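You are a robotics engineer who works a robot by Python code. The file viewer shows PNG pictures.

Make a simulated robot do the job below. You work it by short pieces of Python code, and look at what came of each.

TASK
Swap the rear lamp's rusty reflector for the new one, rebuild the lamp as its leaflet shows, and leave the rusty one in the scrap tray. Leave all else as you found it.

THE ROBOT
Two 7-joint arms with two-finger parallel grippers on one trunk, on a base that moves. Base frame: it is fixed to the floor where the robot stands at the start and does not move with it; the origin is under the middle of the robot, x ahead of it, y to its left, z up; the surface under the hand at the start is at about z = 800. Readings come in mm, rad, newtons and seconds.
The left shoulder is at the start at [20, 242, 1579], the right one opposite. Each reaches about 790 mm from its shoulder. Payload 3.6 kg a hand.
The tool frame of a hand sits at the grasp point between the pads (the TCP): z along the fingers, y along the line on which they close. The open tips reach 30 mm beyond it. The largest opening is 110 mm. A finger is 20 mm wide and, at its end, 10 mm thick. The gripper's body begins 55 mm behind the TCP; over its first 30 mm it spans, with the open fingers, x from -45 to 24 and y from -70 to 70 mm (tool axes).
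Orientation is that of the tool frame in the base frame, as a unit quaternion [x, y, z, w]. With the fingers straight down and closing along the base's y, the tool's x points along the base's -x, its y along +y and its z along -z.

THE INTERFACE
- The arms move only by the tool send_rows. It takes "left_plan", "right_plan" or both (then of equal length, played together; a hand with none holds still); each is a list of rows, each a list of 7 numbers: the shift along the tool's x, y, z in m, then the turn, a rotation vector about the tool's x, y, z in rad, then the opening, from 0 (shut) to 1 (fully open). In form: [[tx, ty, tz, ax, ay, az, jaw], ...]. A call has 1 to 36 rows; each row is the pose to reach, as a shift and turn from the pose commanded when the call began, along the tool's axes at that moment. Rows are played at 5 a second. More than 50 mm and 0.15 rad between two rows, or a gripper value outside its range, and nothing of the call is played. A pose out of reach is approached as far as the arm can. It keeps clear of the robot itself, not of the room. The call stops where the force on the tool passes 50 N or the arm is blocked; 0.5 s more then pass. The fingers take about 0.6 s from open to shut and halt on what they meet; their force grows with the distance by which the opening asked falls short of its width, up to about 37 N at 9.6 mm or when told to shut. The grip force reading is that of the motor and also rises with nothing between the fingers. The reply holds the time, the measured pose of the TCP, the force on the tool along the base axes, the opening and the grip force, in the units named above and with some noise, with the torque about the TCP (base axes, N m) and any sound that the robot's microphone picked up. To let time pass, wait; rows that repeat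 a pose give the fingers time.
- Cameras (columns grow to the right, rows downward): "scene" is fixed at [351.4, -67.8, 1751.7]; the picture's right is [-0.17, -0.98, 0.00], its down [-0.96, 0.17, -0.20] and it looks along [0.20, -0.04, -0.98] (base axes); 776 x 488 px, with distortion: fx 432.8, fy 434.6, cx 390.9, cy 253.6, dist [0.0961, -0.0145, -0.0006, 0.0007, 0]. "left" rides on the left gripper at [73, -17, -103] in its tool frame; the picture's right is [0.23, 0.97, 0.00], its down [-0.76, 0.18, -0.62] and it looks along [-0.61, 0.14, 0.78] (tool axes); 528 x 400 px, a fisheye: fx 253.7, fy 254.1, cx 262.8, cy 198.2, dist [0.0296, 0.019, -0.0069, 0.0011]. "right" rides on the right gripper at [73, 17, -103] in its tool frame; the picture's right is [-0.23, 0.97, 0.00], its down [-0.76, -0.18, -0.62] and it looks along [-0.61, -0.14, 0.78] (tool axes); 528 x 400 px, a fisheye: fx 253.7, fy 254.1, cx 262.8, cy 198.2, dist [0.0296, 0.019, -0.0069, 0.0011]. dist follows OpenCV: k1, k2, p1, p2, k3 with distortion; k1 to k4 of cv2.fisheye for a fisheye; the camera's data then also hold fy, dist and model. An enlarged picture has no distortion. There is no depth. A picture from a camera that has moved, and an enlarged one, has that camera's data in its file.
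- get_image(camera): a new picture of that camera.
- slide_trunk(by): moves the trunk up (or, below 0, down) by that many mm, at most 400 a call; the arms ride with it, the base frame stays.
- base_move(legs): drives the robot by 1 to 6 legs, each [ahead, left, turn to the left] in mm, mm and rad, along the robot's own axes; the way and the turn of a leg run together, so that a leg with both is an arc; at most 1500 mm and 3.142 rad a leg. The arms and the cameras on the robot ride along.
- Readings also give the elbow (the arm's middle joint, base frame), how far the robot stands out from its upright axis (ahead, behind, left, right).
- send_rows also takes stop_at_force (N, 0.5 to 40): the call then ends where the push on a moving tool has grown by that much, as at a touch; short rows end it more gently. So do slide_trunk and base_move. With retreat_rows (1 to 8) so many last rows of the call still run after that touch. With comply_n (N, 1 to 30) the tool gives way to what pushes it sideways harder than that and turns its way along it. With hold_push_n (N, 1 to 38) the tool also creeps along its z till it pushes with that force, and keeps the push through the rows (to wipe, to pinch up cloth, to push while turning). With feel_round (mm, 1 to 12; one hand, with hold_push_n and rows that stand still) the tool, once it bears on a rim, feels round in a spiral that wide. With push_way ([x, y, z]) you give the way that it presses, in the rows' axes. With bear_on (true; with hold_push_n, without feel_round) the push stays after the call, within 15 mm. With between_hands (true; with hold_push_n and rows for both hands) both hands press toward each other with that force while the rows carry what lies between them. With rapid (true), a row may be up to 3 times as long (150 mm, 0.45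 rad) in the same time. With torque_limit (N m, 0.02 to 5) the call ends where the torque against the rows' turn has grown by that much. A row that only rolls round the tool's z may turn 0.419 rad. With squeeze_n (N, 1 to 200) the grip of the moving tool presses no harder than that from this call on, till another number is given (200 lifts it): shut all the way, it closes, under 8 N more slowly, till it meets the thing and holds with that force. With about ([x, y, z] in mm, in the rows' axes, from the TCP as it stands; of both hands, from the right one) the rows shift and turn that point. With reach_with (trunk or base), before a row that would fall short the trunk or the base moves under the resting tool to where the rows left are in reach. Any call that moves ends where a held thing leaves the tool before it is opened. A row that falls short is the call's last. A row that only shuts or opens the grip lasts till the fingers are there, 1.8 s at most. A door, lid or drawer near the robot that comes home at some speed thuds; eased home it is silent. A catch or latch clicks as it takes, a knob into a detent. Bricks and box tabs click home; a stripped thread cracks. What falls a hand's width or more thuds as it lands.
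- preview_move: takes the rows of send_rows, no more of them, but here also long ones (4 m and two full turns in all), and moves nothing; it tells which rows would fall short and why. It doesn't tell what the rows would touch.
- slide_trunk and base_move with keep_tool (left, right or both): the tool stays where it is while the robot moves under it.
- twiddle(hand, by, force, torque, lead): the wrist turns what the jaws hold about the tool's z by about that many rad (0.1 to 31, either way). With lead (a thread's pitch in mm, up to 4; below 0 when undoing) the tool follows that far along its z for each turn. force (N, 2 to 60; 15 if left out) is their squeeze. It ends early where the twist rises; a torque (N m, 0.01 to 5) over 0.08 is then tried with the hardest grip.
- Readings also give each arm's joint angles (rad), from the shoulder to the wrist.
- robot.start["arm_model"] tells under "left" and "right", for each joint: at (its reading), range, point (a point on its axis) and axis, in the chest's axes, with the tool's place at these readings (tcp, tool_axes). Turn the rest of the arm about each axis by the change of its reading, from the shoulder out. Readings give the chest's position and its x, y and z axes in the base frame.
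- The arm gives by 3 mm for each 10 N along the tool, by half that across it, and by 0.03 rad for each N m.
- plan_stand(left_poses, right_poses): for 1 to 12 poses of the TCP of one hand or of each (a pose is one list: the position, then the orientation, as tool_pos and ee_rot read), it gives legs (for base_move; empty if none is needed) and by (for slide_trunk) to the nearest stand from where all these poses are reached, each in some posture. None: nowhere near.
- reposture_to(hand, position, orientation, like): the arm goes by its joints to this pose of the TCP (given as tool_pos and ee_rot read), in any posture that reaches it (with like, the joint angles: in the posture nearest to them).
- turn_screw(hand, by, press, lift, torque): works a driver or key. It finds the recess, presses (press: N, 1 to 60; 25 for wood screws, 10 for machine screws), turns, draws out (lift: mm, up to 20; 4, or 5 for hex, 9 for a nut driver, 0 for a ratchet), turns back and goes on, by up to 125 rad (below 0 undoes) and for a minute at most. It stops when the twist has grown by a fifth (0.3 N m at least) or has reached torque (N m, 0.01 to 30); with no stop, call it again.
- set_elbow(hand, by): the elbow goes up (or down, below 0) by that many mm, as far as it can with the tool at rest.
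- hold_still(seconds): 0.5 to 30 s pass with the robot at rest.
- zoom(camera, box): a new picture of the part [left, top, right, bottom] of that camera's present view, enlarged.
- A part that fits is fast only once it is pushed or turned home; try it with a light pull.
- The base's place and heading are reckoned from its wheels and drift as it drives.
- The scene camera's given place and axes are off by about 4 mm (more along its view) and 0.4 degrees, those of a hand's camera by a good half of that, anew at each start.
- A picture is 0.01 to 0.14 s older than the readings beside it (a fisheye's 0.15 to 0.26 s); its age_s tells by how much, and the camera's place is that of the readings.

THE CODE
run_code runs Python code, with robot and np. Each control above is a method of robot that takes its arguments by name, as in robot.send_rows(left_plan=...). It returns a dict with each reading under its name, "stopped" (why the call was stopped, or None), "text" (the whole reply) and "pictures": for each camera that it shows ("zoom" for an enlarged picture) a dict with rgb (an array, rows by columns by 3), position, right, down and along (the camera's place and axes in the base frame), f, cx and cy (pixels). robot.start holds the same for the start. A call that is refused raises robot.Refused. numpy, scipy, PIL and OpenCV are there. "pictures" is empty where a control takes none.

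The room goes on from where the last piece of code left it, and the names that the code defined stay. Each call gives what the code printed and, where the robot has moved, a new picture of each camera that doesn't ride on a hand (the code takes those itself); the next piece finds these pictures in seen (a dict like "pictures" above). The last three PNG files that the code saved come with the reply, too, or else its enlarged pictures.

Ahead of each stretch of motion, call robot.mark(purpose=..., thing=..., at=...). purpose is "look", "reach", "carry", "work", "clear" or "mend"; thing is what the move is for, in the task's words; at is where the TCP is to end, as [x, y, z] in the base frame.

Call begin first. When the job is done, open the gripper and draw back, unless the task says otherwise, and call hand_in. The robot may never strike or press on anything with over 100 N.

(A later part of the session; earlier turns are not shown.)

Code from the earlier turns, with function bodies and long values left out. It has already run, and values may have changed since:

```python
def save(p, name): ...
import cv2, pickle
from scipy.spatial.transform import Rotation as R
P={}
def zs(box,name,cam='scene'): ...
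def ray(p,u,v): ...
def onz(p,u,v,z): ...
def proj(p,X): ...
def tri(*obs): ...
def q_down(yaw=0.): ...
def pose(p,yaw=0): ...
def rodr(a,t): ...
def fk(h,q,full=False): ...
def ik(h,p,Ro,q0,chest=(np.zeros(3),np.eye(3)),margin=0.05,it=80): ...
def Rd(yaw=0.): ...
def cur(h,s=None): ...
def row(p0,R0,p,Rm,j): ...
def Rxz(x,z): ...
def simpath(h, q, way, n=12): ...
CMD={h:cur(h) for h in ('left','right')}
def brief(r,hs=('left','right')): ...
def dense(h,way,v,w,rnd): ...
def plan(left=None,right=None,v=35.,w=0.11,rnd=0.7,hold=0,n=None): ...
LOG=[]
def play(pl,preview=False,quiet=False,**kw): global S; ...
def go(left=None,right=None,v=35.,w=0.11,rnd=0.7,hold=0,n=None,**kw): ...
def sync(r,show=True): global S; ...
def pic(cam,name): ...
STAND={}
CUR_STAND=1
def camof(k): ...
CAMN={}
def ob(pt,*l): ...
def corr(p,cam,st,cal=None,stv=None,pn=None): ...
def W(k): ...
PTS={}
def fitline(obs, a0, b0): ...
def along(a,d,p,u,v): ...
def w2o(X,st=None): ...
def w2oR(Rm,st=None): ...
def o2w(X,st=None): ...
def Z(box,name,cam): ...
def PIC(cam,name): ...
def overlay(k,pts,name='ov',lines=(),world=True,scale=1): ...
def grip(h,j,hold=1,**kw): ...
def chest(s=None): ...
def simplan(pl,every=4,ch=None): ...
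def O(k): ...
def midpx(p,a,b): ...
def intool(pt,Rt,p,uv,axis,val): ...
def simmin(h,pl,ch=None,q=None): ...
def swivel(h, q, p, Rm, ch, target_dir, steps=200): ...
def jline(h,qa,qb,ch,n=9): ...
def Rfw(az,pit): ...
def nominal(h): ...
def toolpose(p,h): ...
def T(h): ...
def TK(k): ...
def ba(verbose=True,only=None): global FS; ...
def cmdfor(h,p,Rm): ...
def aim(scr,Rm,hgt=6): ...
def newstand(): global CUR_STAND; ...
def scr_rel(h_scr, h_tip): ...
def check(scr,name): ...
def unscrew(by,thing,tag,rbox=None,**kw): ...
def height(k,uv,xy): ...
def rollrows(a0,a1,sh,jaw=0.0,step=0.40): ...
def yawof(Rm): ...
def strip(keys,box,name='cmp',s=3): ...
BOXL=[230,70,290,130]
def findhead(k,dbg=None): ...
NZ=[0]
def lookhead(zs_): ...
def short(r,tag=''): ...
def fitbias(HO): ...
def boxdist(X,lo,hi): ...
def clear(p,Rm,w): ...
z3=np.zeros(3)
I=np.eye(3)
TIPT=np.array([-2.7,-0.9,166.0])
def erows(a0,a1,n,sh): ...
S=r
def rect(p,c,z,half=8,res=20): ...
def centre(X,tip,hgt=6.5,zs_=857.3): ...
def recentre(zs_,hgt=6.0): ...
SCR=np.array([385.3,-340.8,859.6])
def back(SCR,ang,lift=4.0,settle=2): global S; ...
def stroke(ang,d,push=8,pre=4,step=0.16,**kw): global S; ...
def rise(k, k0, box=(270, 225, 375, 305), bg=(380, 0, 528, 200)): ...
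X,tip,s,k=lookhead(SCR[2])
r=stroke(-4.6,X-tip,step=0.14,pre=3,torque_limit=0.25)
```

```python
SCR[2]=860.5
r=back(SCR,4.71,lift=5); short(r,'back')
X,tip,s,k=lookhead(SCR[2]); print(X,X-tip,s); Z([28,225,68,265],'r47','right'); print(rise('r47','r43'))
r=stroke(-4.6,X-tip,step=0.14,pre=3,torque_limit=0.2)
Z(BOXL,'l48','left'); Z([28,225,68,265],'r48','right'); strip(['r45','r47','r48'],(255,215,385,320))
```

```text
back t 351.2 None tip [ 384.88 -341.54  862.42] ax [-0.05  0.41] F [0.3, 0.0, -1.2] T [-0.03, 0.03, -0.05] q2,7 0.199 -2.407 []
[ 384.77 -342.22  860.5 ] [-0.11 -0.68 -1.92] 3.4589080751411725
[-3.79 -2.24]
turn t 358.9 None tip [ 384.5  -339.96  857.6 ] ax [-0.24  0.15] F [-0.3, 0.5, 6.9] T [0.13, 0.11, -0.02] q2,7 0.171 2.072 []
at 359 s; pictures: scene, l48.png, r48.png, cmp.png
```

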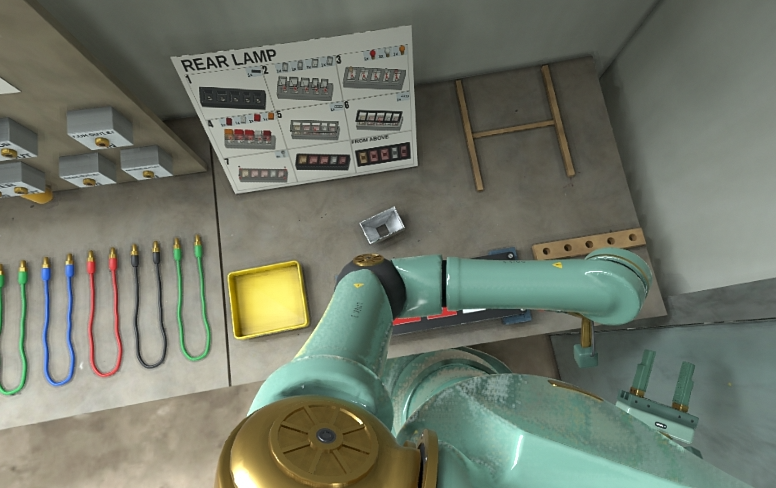

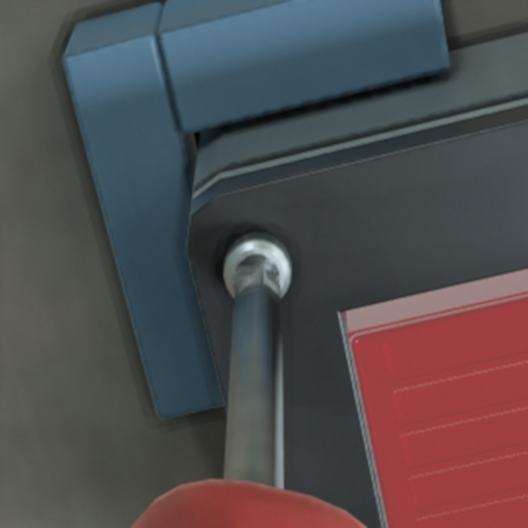

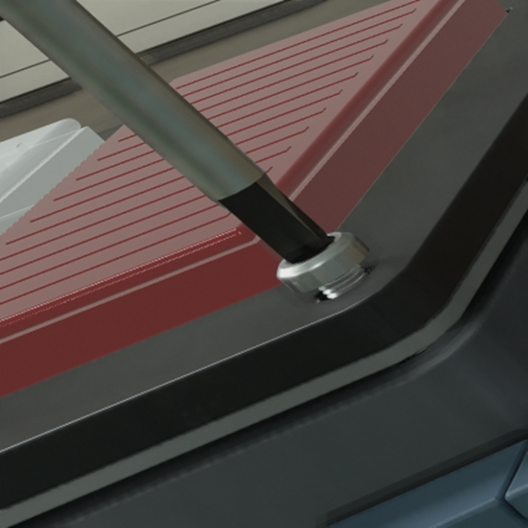

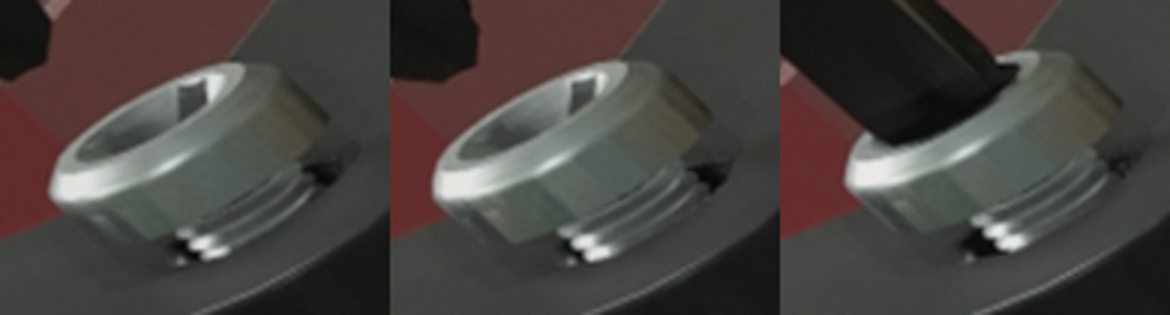

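```python
SCR=np.array([494.85,-340.9,860.5])
p0,R0=CMD['left']; y0=yawof(R0); RS=Rd(y0-1.9)
pl=plan(left=[(p0+[0,0,14],None,0.0,0.5),(SCR+[-14,-2,13]-RS@TIPT,RS),(SCR+[0,0,5]-RS@TIPT,RS)],v=25,w=0.14,rnd=0.5,hold=2)
robot.mark(purpose='reach',thing='far right screw',at=pl['left'][-1][0].tolist())
play(pl,quiet=True); short(S)
X,tip,s,k=lookhead(SCR[2]); print(X,X-tip,s); save(P[k],'h.png'); Z([70,200,84,214],'r49','right'); Z([28,225,68,265],'r50','right');
```

```text
t 363.0 None tip [ 495.58 -341.26  863.61] ax [-0.26 -0.01] F [0.0, -0.5, -1.1] T [-0.01, -0.05, -0.01] q2,7 0.271 -0.105 []
[ 495.79 -340.98  860.5 ] [ 0.2   0.29 -3.11] 4.530457942035222
at 363 s; pictures: scene, h.png, r49.png, r50.png
```

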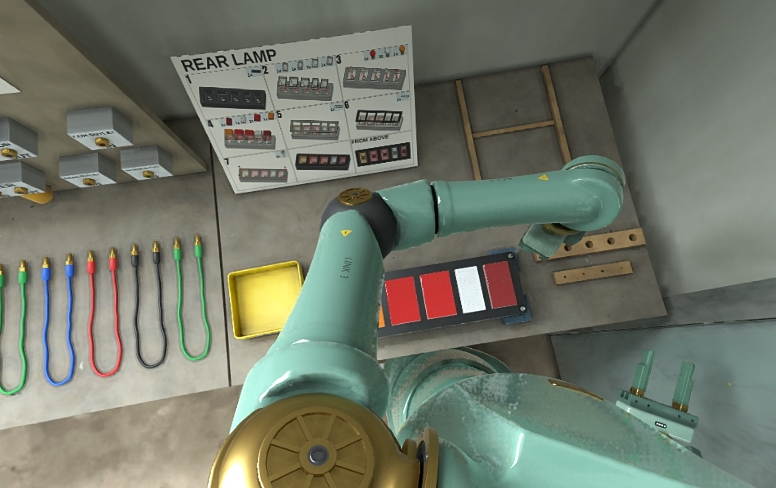

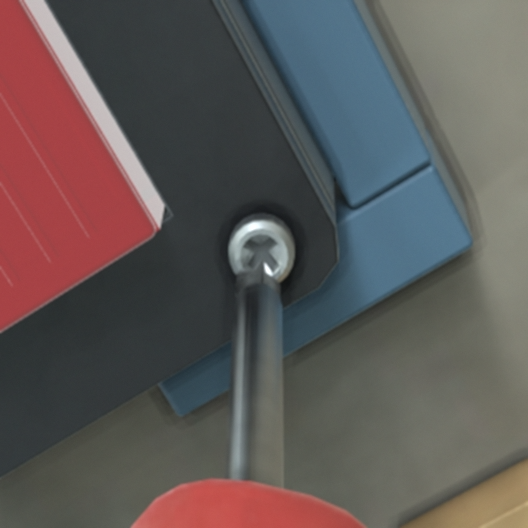

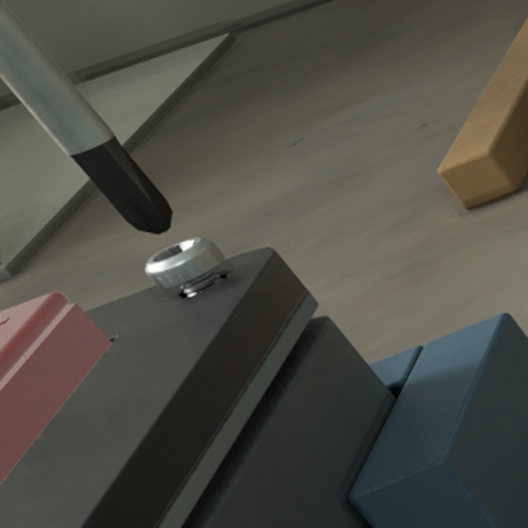

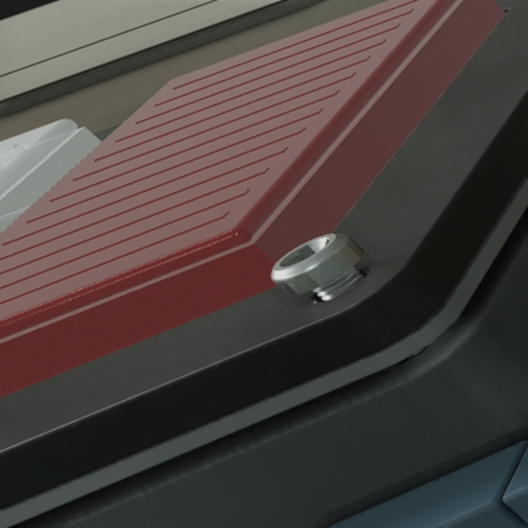

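```python
robot.mark(purpose='work',thing='far right screw',at=(SCR+[0,0,163]).tolist())
r=stroke(-2.6,X-tip,step=0.12,pre=3,push=6,torque_limit=0.2)
Z(BOXL,'l51','left'); Z([70,200,84,214],'r51','right'); strip(['r38','r49','r51'],(130,215,250,320))
```

```text
turn t 366.5 stopped in row 15 (left hand): the torque grew by the amount asked; the commanded pose is now the measured one tip [ 494.01 -339.75  856.48] ax [-0.43  0.36] F [-0.8, -0.1, 0.1] T [0.04, 0.08, 0.01] q2,7 0.25 1.105 ['stopped in row 15 (left hand): the torque grew by the amount asked; the commanded pose is now the measured one']
at 367 s; pictures: scene, l51.png, r51.png, cmp.png
```

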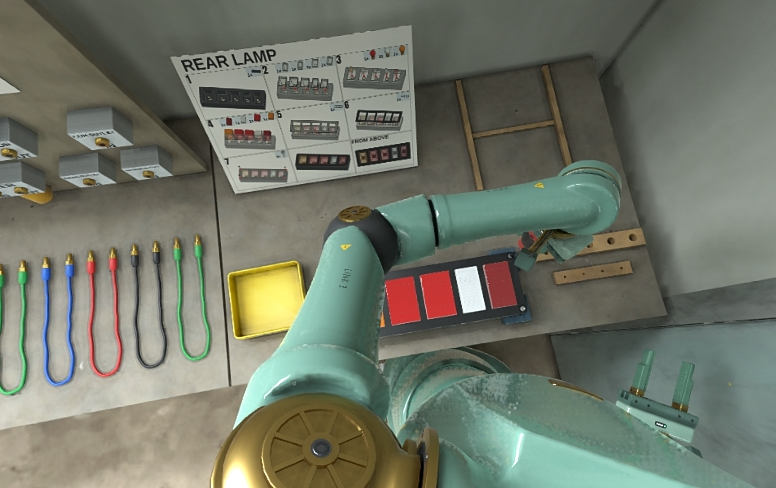

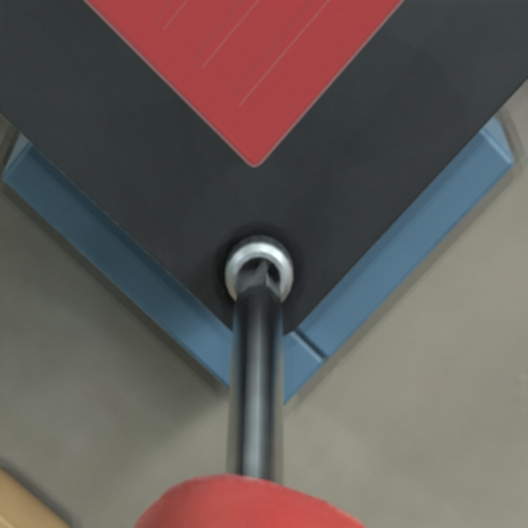

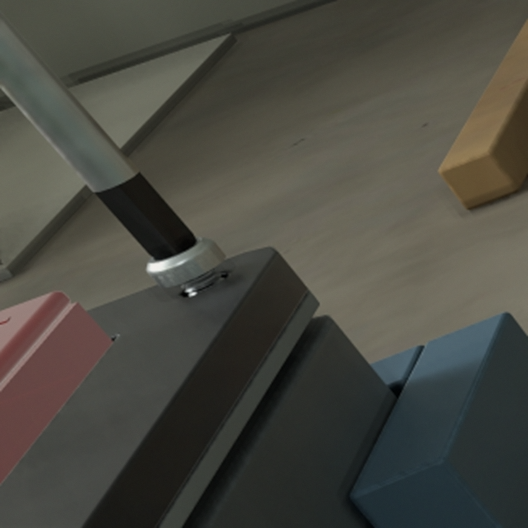

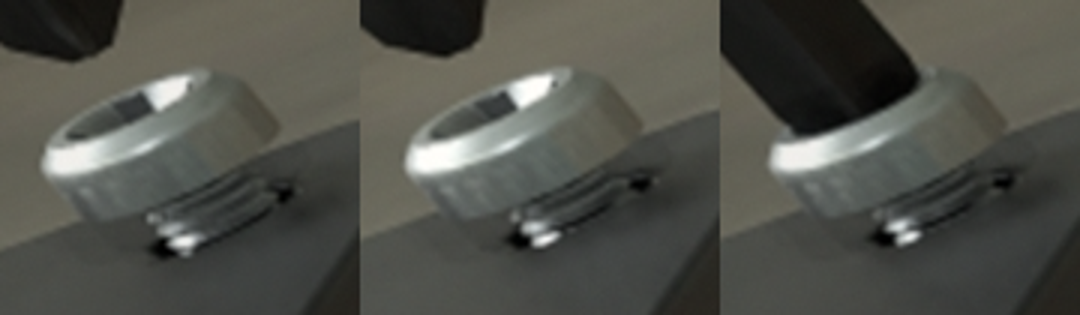

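```python
r=stroke(1.6,np.zeros(3),step=0.12,pre=2,push=6,torque_limit=0.2)
Z(BOXL,'l52','left'); Z([70,200,84,214],'r52','right'); strip(['r49','r51','r52'],(130,215,250,320))
```

```text
turn t 370.2 None tip [ 496.65 -341.73  856.78] ax [0.57 0.58] F [0.9, 1.5, 3.1] T [0.18, -0.14, -0.02] q2,7 0.267 -0.475 []
at 370 s; pictures: scene, l52.png, r52.png, cmp.png
```

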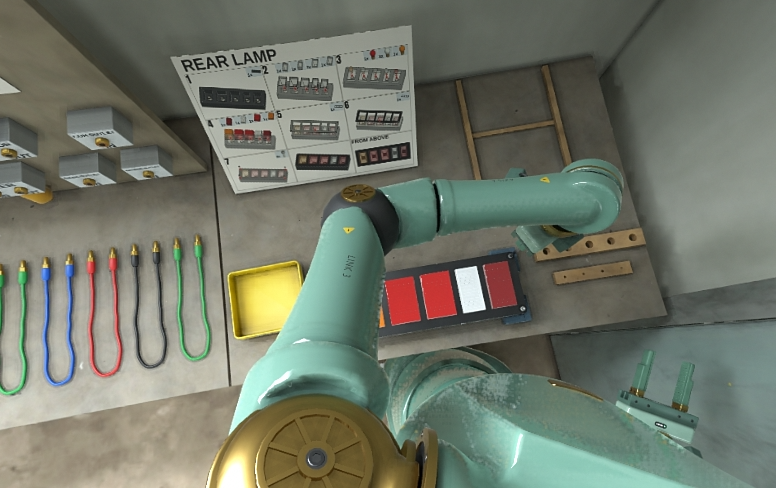

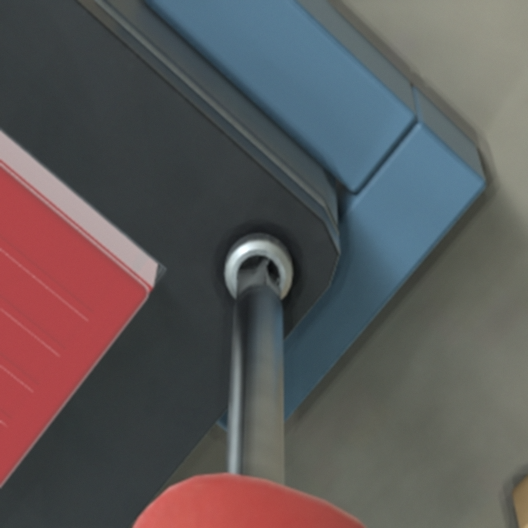

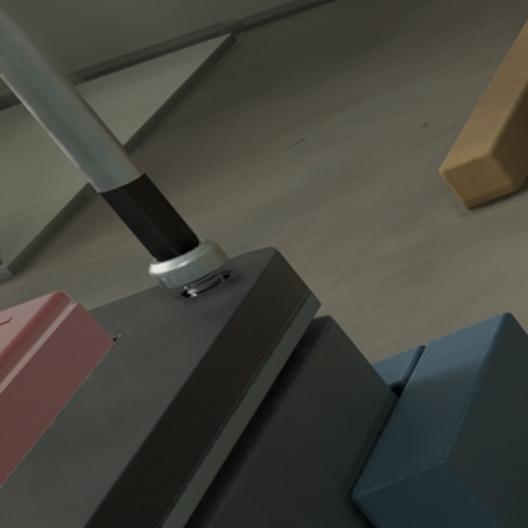

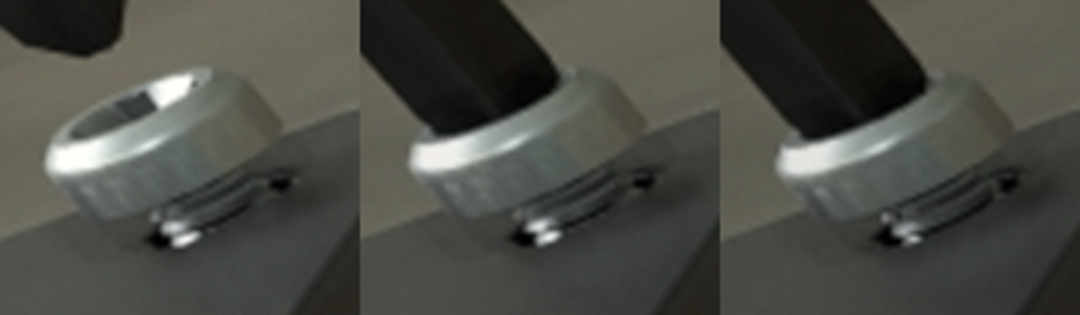

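```python
r=stroke(-2.9,np.array([-0.5,0.5,0]),step=0.12,pre=1,push=3,torque_limit=0.2)
Z(BOXL,'l53','left'); Z([70,200,84,214],'r53','right'); strip(['r51','r52','r53'],(130,215,250,320))
```

```text
turn t 375.9 None tip [ 493.61 -339.37  856.58] ax [-0.33 -0.29] F [0.5, -0.9, 1.5] T [-0.16, 0.02, 0.01] q2,7 0.218 2.379 []
at 376 s; pictures: scene, l53.png, r53.png, cmp.png
```

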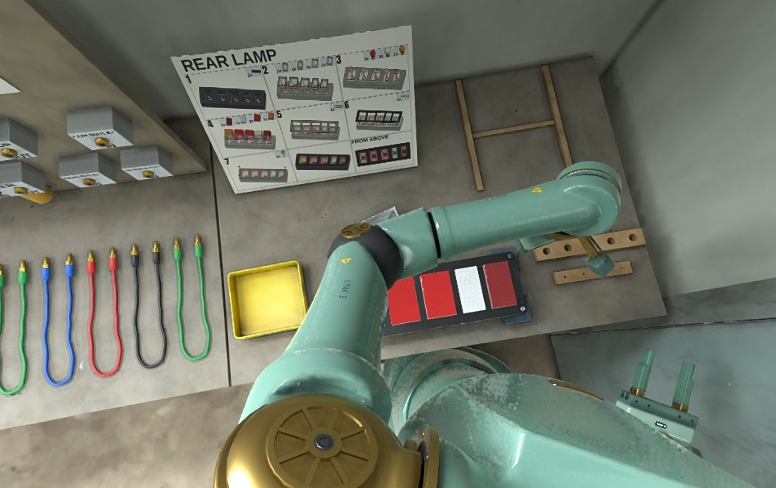

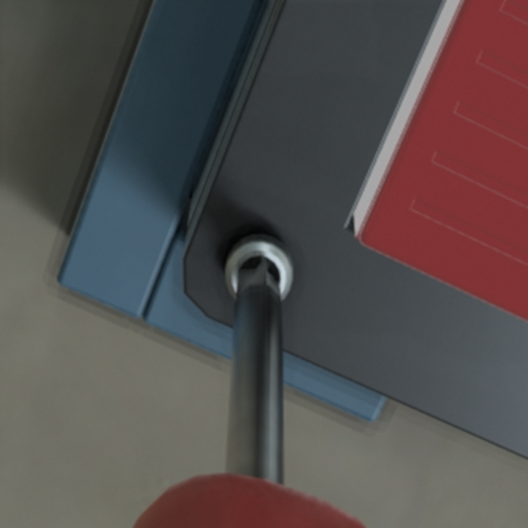

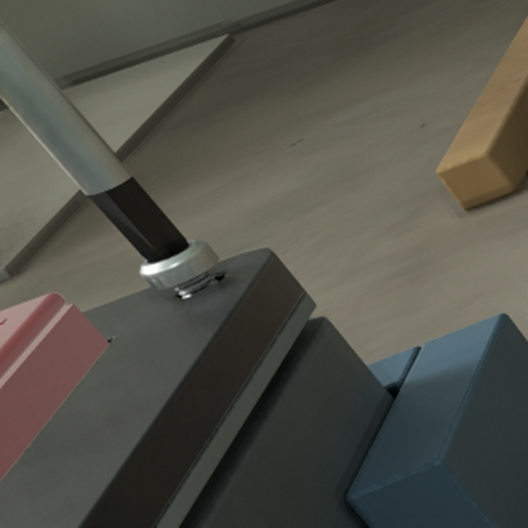

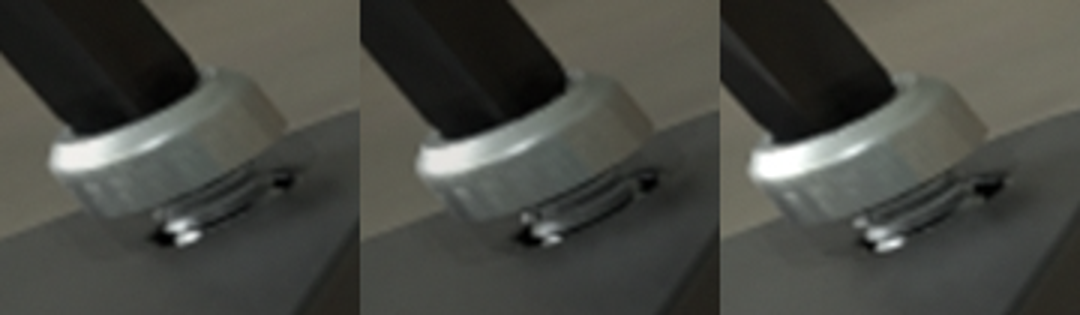

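```python
robot.mark(purpose='clear',thing='far right screw',at=(CMD['left'][0]+[0,0,35]).tolist())
go(left=[(CMD['left'][0]+[0,0,6],None,0.0,0.4),(CMD['left'][0]+[0,0,35],None)],v=15,rnd=0.4,quiet=True); short(S)
Z([70,200,84,214],'r54','right')
robot.mark(purpose='reach',thing='far left screw',at=[494.5,1.7,1030])
r=robot.base_move(legs=[[-60,214,0.451]]); sync(r); newstand()
PIC('left','pl55'); PIC('right','pr55');
```

```text
t 377.2 None tip [ 492.45 -339.84  890.27] ax [-0.33  0.02] F [0.3, -0.2, -1.1] T [-0.01, -0.03, 0.03] q2,7 0.236 2.499 []
t 379.4 stopped: None
  left [ 501.7   50.5 1056.3] dp [0. 0. 0.] dr(mrad) [0. 0. 0.] F [-0.8, 0.1, -0.9] T [0.03, -0.01, 0.03] w 32.3 gf 37.3
     q [ 0.67  0.24 -1.11  1.62  1.43 -2.13  2.5 ] elbow [354.5, 302.7, 1230.1]
  right [ 365.2 -252.2  901.6] dp [0. 0. 0.] dr(mrad) [0. 0. 0.] F [-0.8, 0.7, -0.6] T [-0.02, 0.0, 0.04] w 54.5 gf 0.1
     q [ 0.08  0.34 -1.7   0.66 -0.74 -2.12  0.41] elbow [175.2, -307.6, 1161.2]
  base [133.0, 6.8, 0.006] out [425.0, 318.0, 356.0, 383.0] chest [137.3, 7.3, 1464.4] [0.9999, 0.0075, -0.0103]
  >> stops so far: 1
stand 3 [-2.3  -4.16 -0.04]
at 379 s; pictures: scene, r54.png, pl55.png, pr55.png
```

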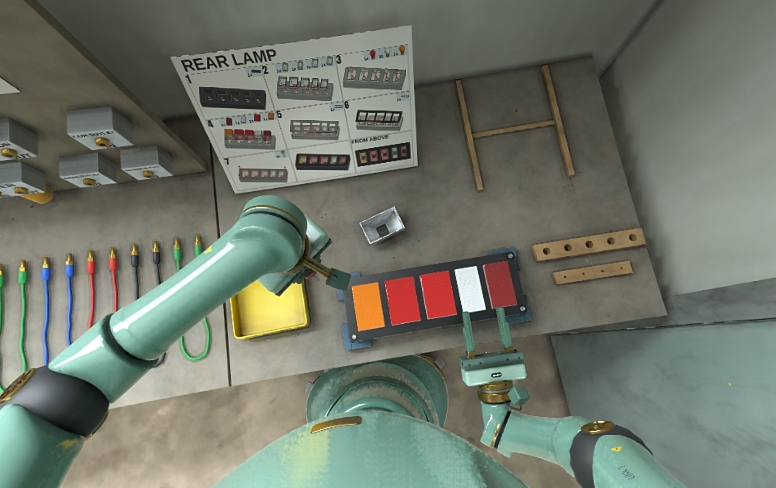

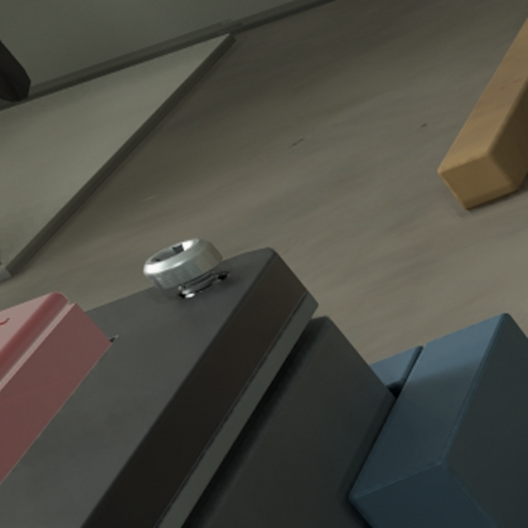

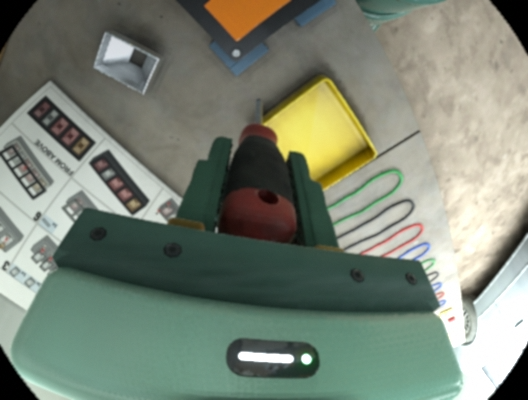

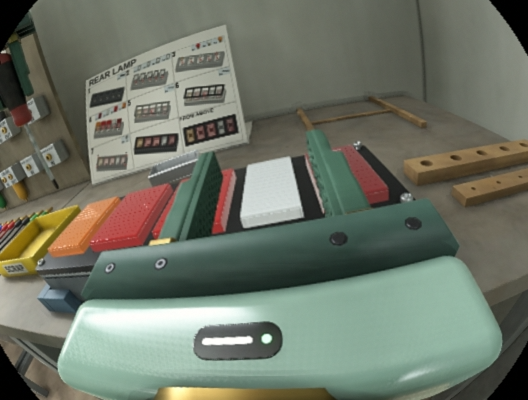

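```python
STAND['pl55']=STAND['pr55']=CUR_STAND
Z([215,35,285,125],'l56','left'); Z([400,140,528,220],'r56','right'); Z([25,175,105,285],'r57','right');
```

```text
at 379 s; pictures: l56.png, r56.png, r57.png
```

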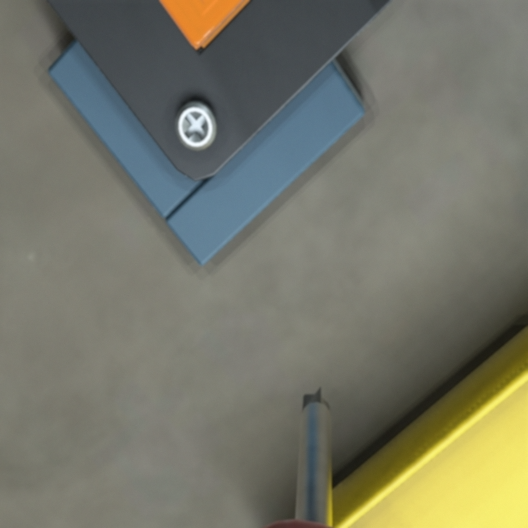

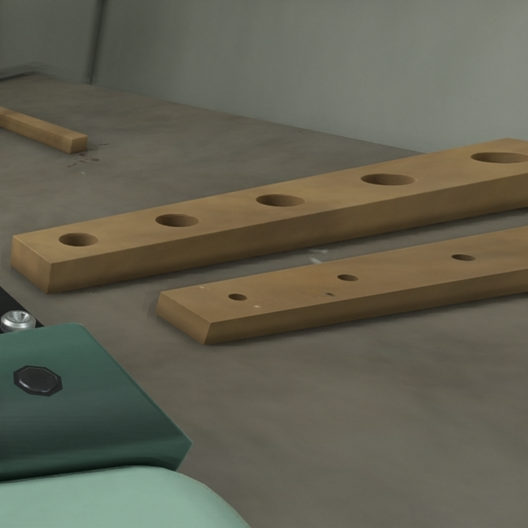

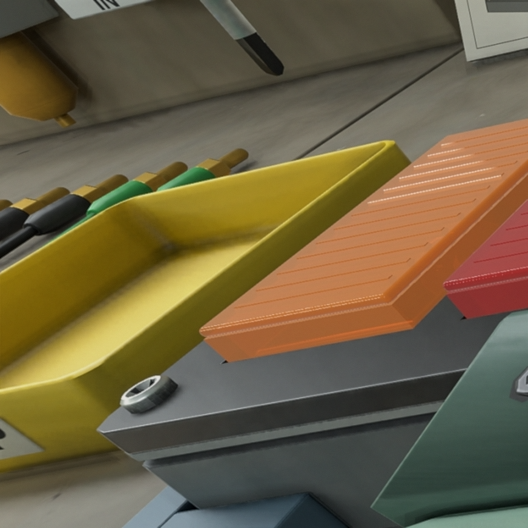

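```python
Z([85,20,170,105],'l57','left'); Z(BOXL,'l58','left'); Z([325,250,415,350],'s57','scene');
```

```text
at 379 s; pictures: l57.png, l58.png, s57.png
```

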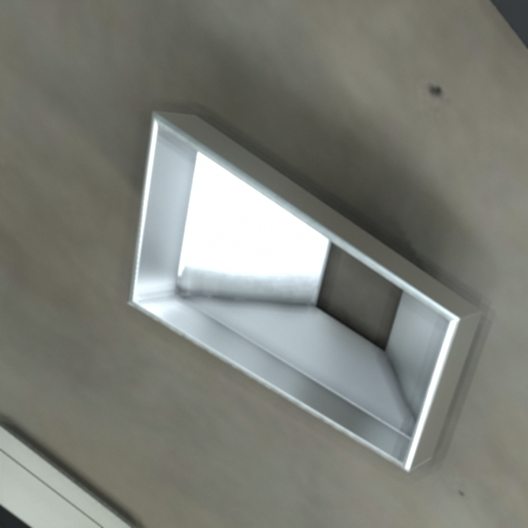

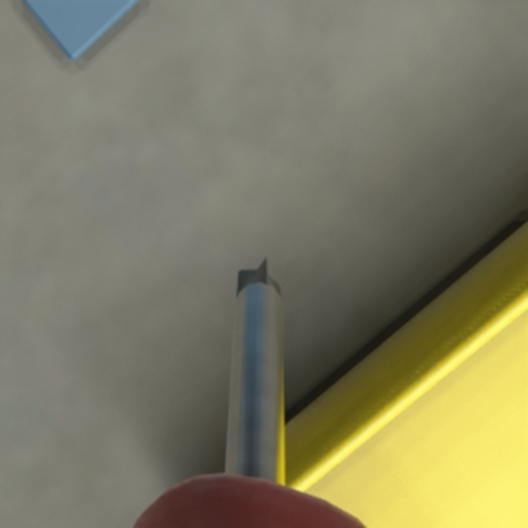

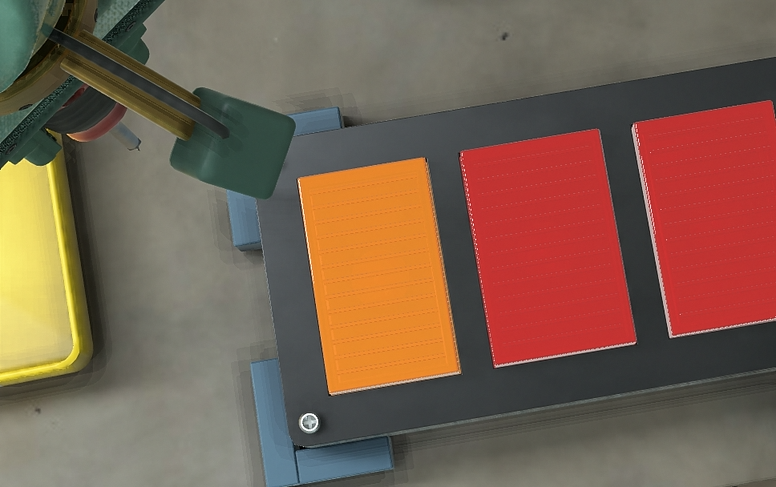

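```python
ob('FL',('l56',196.5,127)); ob('NL',('r57',143,389),('s57',309,423))
ob('sh0',('r56',237.5,297)); ob('sh1',('r56',347.5,277.5)); ob('sh2',('r56',463.5,257.5))
ob('bh0',('r56',78.5,239.5)); ob('bh1',('r56',177,220)); ob('bh2',('r56',280.5,200.5)); ob('bh3',('r56',387.5,179.5))
ob('nr2',('l57',154,112)); ob('nr3',('l57',459,317)); ob('nr0',('l57',409,473)); ob('nr1',('l57',128,303)); ob('spotB',('l57',435,91),('s57',504,36))
ob('tipL2',('l58',263,259),('r57',279,74))
ba()
pt,Rt=T('left'); print('tip in tool',Rt.T@(w2o(PTS['tipL2'])-pt), intool(z3,I,TK('l58'),(263,259),2,166))
```

```text
rms 0.76 worst [(('FR', 'r20'), 3.0), (('FR', 'r16'), 2.2), (('FR', 'l11'), 2.2), (('nr2', 'l8'), 2.1), (('tip', 'l2'), 1.9), (('nr0', 'r7'), 1.7)]
fing [ 9.39  1.24 29.6 ] [0.22 0.44 0.28 0.7  0.38 0.3  0.32 0.6  0.61 0.22]
{'scene': array([ 3.11, -1.53,  4.89,  2.57, -4.85, -9.27]), 'left': array([ 3.32,  0.25, -1.05,  0.14, -3.73,  2.78]), 'right': array([ 0.32,  2.79, -3.44,  1.9 ,  0.28, -1.39])}
{0: array([0., 0., 0.]), 1: array([-0.94, -3.87,  1.32]), 2: array([-2.03, -4.23,  1.36]), 3: array([-1.66, -0.43,  0.01])}
FL [494.51   1.48 856.01]
FR [ 492.87 -343.87  857.36]
NL [384.41   2.27 856.74]
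NR [ 383.22 -343.55  857.21]
bh0 [ 498.03 -434.81  817.41]
bh1 [ 497.87 -480.89  817.54]
bh2 [ 497.88 -527.3   817.33]
bh3 [ 497.62 -573.32  817.29]
bh4 [ 497.44 -619.57  817.28]
nr0 [620.22 -44.18 846.36]
nr1 [ 642.84 -123.59  848.69]
nr2 [ 593.26 -138.81  847.89]
nr3 [569.67 -59.4  847.12]
sh0 [ 437.85 -461.72  810.68]
sh1 [ 437.71 -501.79  810.76]
sh2 [ 437.62 -542.06  810.57]
sh3 [ 437.25 -581.65  811.35]
spotA [ 570.81 -168.3   799.24]
spotB [ 542.14 -106.38  800.97]
tip [ 611.01 -222.97  806.35]
tipL1 [ 493.73 -345.78  874.14]
tipL2 [501.8   52.71 892.92]
tip in tool [ -1.29  -0.18 164.61] [ -1.66  -0.21 166.  ]
at 379 s; pictures: none, as the robot has not moved
```

```python
TIP=np.array([-1.6,-0.2,166.0]); TIPT=np.array([-2.2,-0.2,166.0])
def back(SCR,ang,lift=5.0,settle=2,via=()):
    global S
    pt,Rt=CMD['left']; y0=yawof(Rt); Re=Rd(y0-ang); pe=SCR+[0,0,lift]-Re@TIPT
    rows=[]; a=0.
    def mk(p,a):
        r0=row(pt,Rt,p,Rd(y0),0.0); rv=(R.from_rotvec(r0[3:6])*R.from_rotvec([0,0,a])).as_rotvec()
        if abs(a)>np.pi-0.1 and rv[2]*a<0: rv=rv-2*np.pi*rv/np.linalg.norm(rv)
        return r0[:3]+rv.tolist()+[0.0]
    if np.linalg.norm((pe-pt)[:2])>8:
        ps=[x[0] for x in plan(left=[(v_,None) for v_ in via]+[(pe,None)],v=24,rnd=0.45)['left']]
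        for i,p in enumerate(ps):
            if i>0: a+=np.sign(ang)*min(0.13,abs(ang-a))
            rows.append(mk(p,a))
    else:
        rows+=[mk(np.r_[pt[:2],pe[2]],0),mk(pe,0)]
    if abs(ang-a)>1e-6: rows+=[mk(pe,x[5]) for x in rollrows(a,ang,[0,0,0])]
    rows+=[rows[-1]]*settle
    r=robot.send_rows(left_plan=rows); S=r; LOG.append(r['text'])
    CMD['left']=(pe,Re) if not r['stopped'] else T('left')
    return r
SCR=w2o(PTS['FL'])+[0,0,0.5]
robot.mark(purpose='reach',thing='far left screw',at=(SCR+[0,0,171]).tolist())
r=back(SCR,4.8,lift=6,via=[SCR+[2,15,166+16]]); short(r,'back')
X,tip,s,k=lookhead(SCR[2]); print(X,X-tip,s); save(P[k],'h.png')
```

```text
back t 383.6 None tip [496.72   2.91 861.58] ax [-0.03 -0.08] F [0.8, -0.8, -0.4] T [-0.02, 0.01, 0.04] q2,7 0.148 -2.29 []
[496.37   2.65 856.51] [-0.34 -0.27 -5.07] 4.172353904325381
at 384 s; pictures: scene, h.png
```

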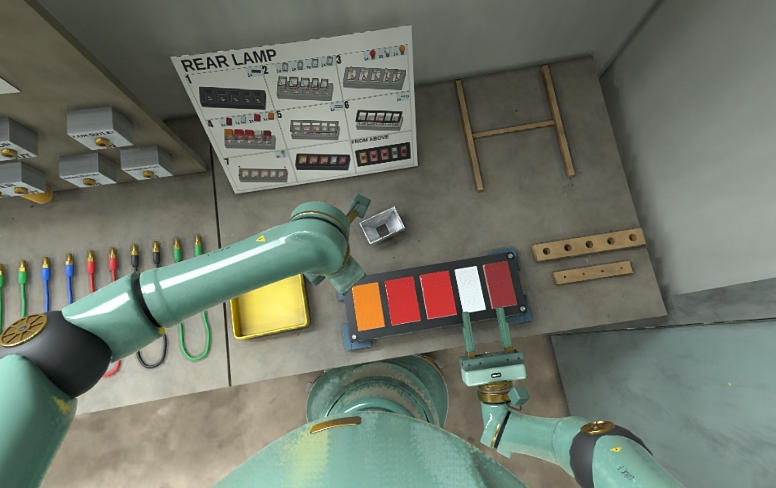

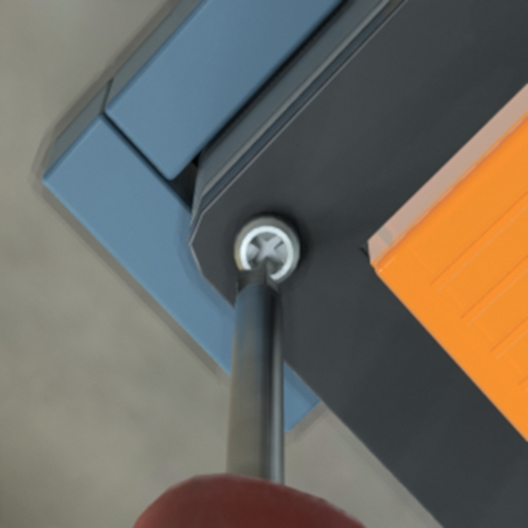

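```python
robot.mark(purpose='work',thing='far left screw',at=(SCR+[0,0,163]).tolist())
r=stroke(-4.6,X-tip,step=0.14,pre=3,push=10,torque_limit=0.6)
Z(BOXL,'l59','left'); Z([55,175,115,235],'r59','right');
```

```text
turn t 391.3 None tip [493.76   3.07 853.04] ax [-0.14 -0.35] F [-1.5, 0.8, 9.9] T [0.14, 0.21, 0.02] q2,7 0.082 2.215 []
at 391 s; pictures: scene, l59.png, r59.png
```

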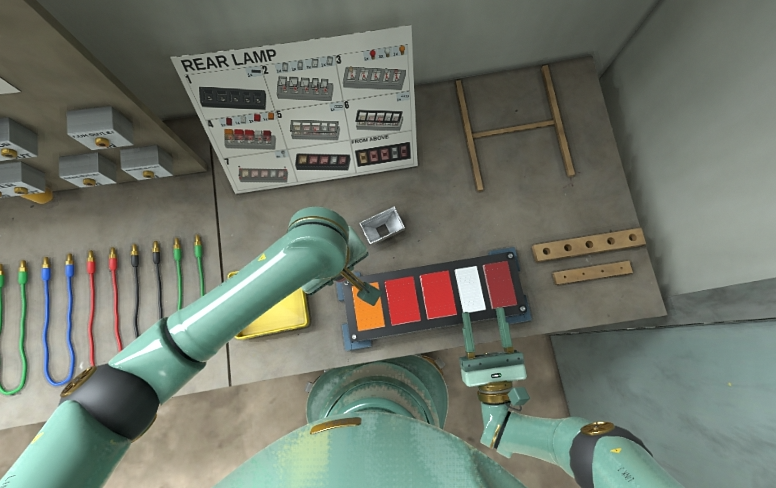

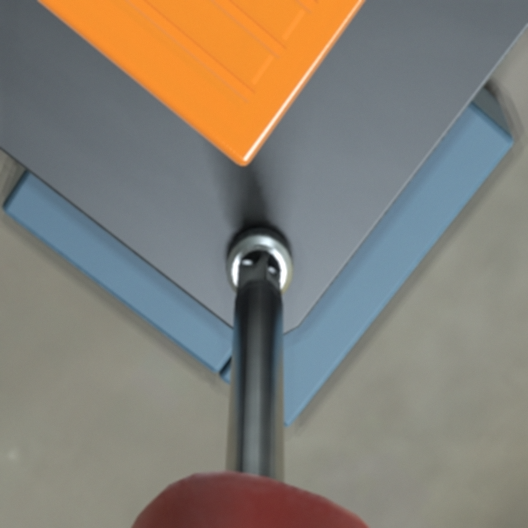

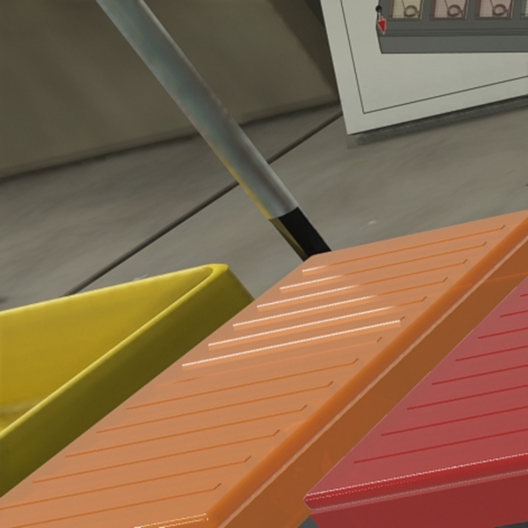

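```python
def seated():
    NZ[0]+=1; k='h%d'%NZ[0]; P[k]=robot.zoom(camera='left',box=BOXL)['pictures']['zoom']; CAMN[k]='left'; STAND[k]=CUR_STAND
    s,u,v,r=findhead(k); return k,(round(u+0.5),round(v-4.5))
def cycle(SCR,ang,step,push=6,tl=0.25,rbox=None):
    r=back(SCR,-ang,lift=5)
    if r['stopped']: short(r,'back'); return False
    X,tip,s,k=lookhead(SCR[2]); print('look',X,X-tip,round(s,1))
    if np.linalg.norm((X-tip)[:2])>3 or s<2.8: save(P[k],'h.png'); return False
    r=stroke(ang,X-tip,step=step,pre=3,push=push,torque_limit=tl)
    k,uv=seated(); print('   head at',uv); save(P[k],'h.png')
    if rbox:
        P['c%d'%NZ[0]]=robot.zoom(camera='right',box=rbox)['pictures']['zoom']; CYC.append('c%d'%NZ[0])
    return not r['stopped']
CYC=['r59']
for i in range(3):
    SCR[2]+=0.6
    if not cycle(SCR,-4.71,0.3,rbox=[55,175,115,235]): break
strip(CYC,(240,180,360,280),s=3)
```

```text
look [494.34   3.   857.11] [-0.48  0.75 -4.22] 4.1
turn t 399.3 None tip [495.36   3.53 854.96] ax [-0.24  0.02] F [-0.8, 0.8, 3.2] T [-0.03, 0.05, 0.02] q2,7 0.082 2.222 []
   head at (262, 267)
look [496.9    2.94 857.71] [ 0.06 -0.12 -3.44] 3.9
turn t 407.3 None tip [493.95   2.38 854.72] ax [-0.19 -0.14] F [-1.1, 1.0, 5.4] T [0.09, 0.18, -0.03] q2,7 0.084 2.227 []
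   head at (262, 267)
look [496.11   4.64 858.31] [-0.02  0.42 -4.63] 4.2
turn t 415.2 None tip [495.2    3.05 855.63] ax [-0.16  0.05] F [-0.7, -0.5, 3.3] T [0.01, 0.07, -0.02] q2,7 0.086 2.234 []
   head at (263, 266)
at 415 s; pictures: scene, h.png, cmp.png
```

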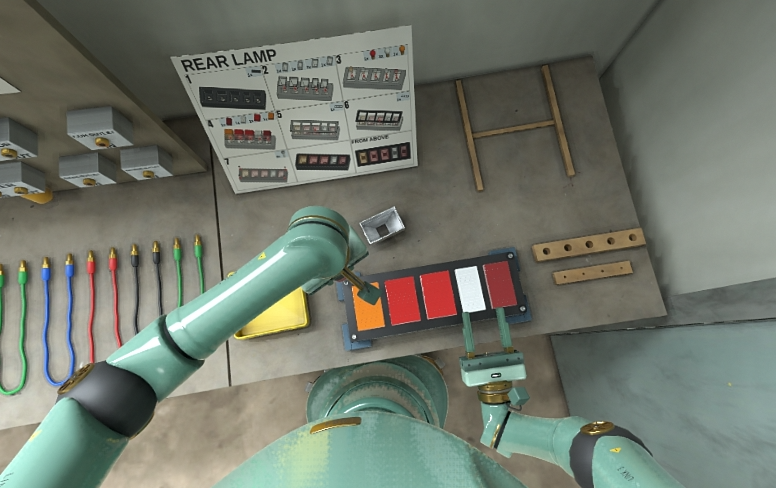

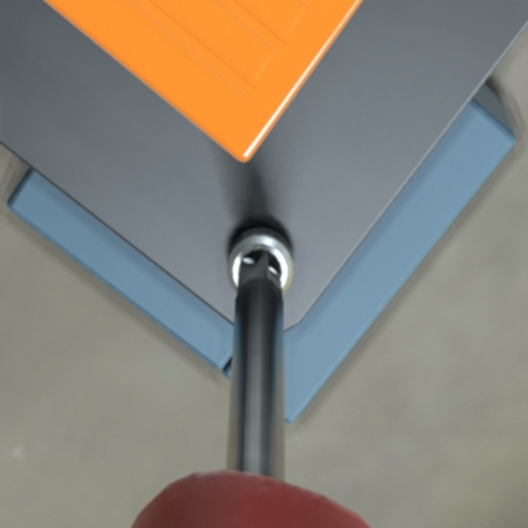

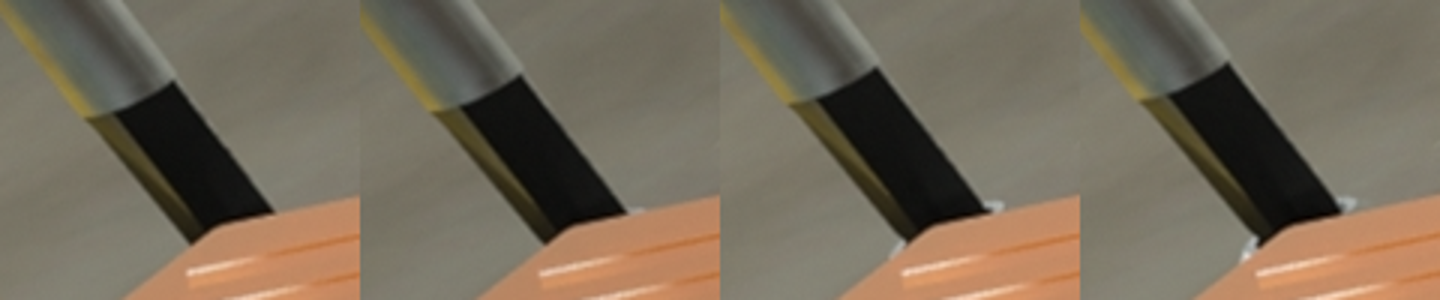

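```python
for i in range(2):
    SCR[2]+=0.6
    if not cycle(SCR,-4.71,0.2,tl=0.2,push=5,rbox=[55,175,115,235]): break
strip(CYC[-4:],(240,180,360,280),s=3)
```

```text
look [496.78   4.44 858.91] [ 0.41  0.74 -3.57] 4.0
turn t 424.9 None tip [495.11   2.77 856.09] ax [-0.74  0.44] F [0.0, 0.9, 6.7] T [0.05, 0.17, -0.01] q2,7 0.086 2.241 []
   head at (263, 265)
look [496.47   2.97 859.51] [-0.63  0.07 -5.06] 3.7
turn t 434.6 None tip [495.14   3.67 856.03] ax [-0.16  0.25] F [0.4, -0.5, 5.0] T [0.07, 0.08, 0.02] q2,7 0.089 2.246 []
   head at (264, 266)
at 435 s; pictures: scene, h.png, cmp.png
```

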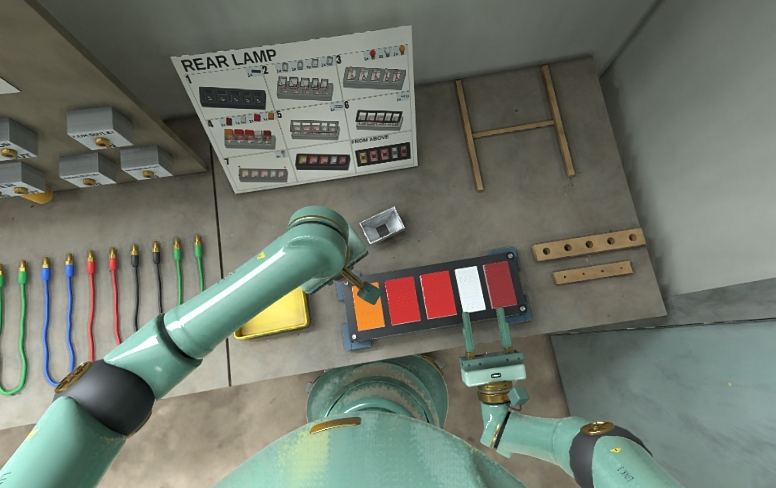

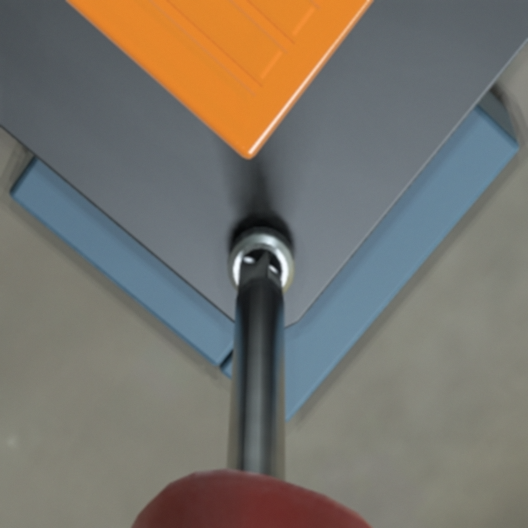

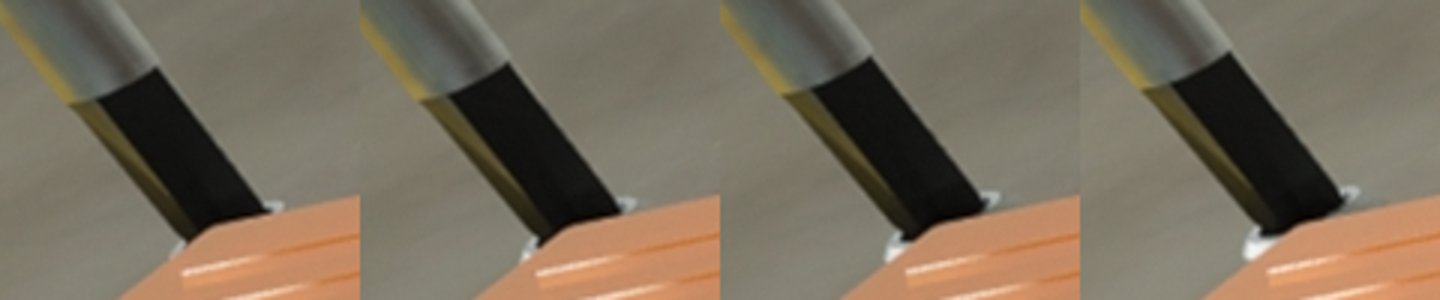

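```python
SCR[2]+=0.3
cycle(SCR,-4.71,0.25,tl=0.2,push=4,rbox=[55,175,115,235])
strip(CYC[-4:],(240,180,360,280),s=3)
```

```text
look [494.62   3.72 859.81] [-0.11 -0.11 -5.71] 4.0
turn t 443.4 None tip [495.38   3.91 856.46] ax [-0.63  0.06] F [-0.8, -0.3, 3.3] T [0.04, 0.07, -0.01] q2,7 0.093 2.238 []
   head at (264, 266)
at 443 s; pictures: scene, h.png, cmp.png
```

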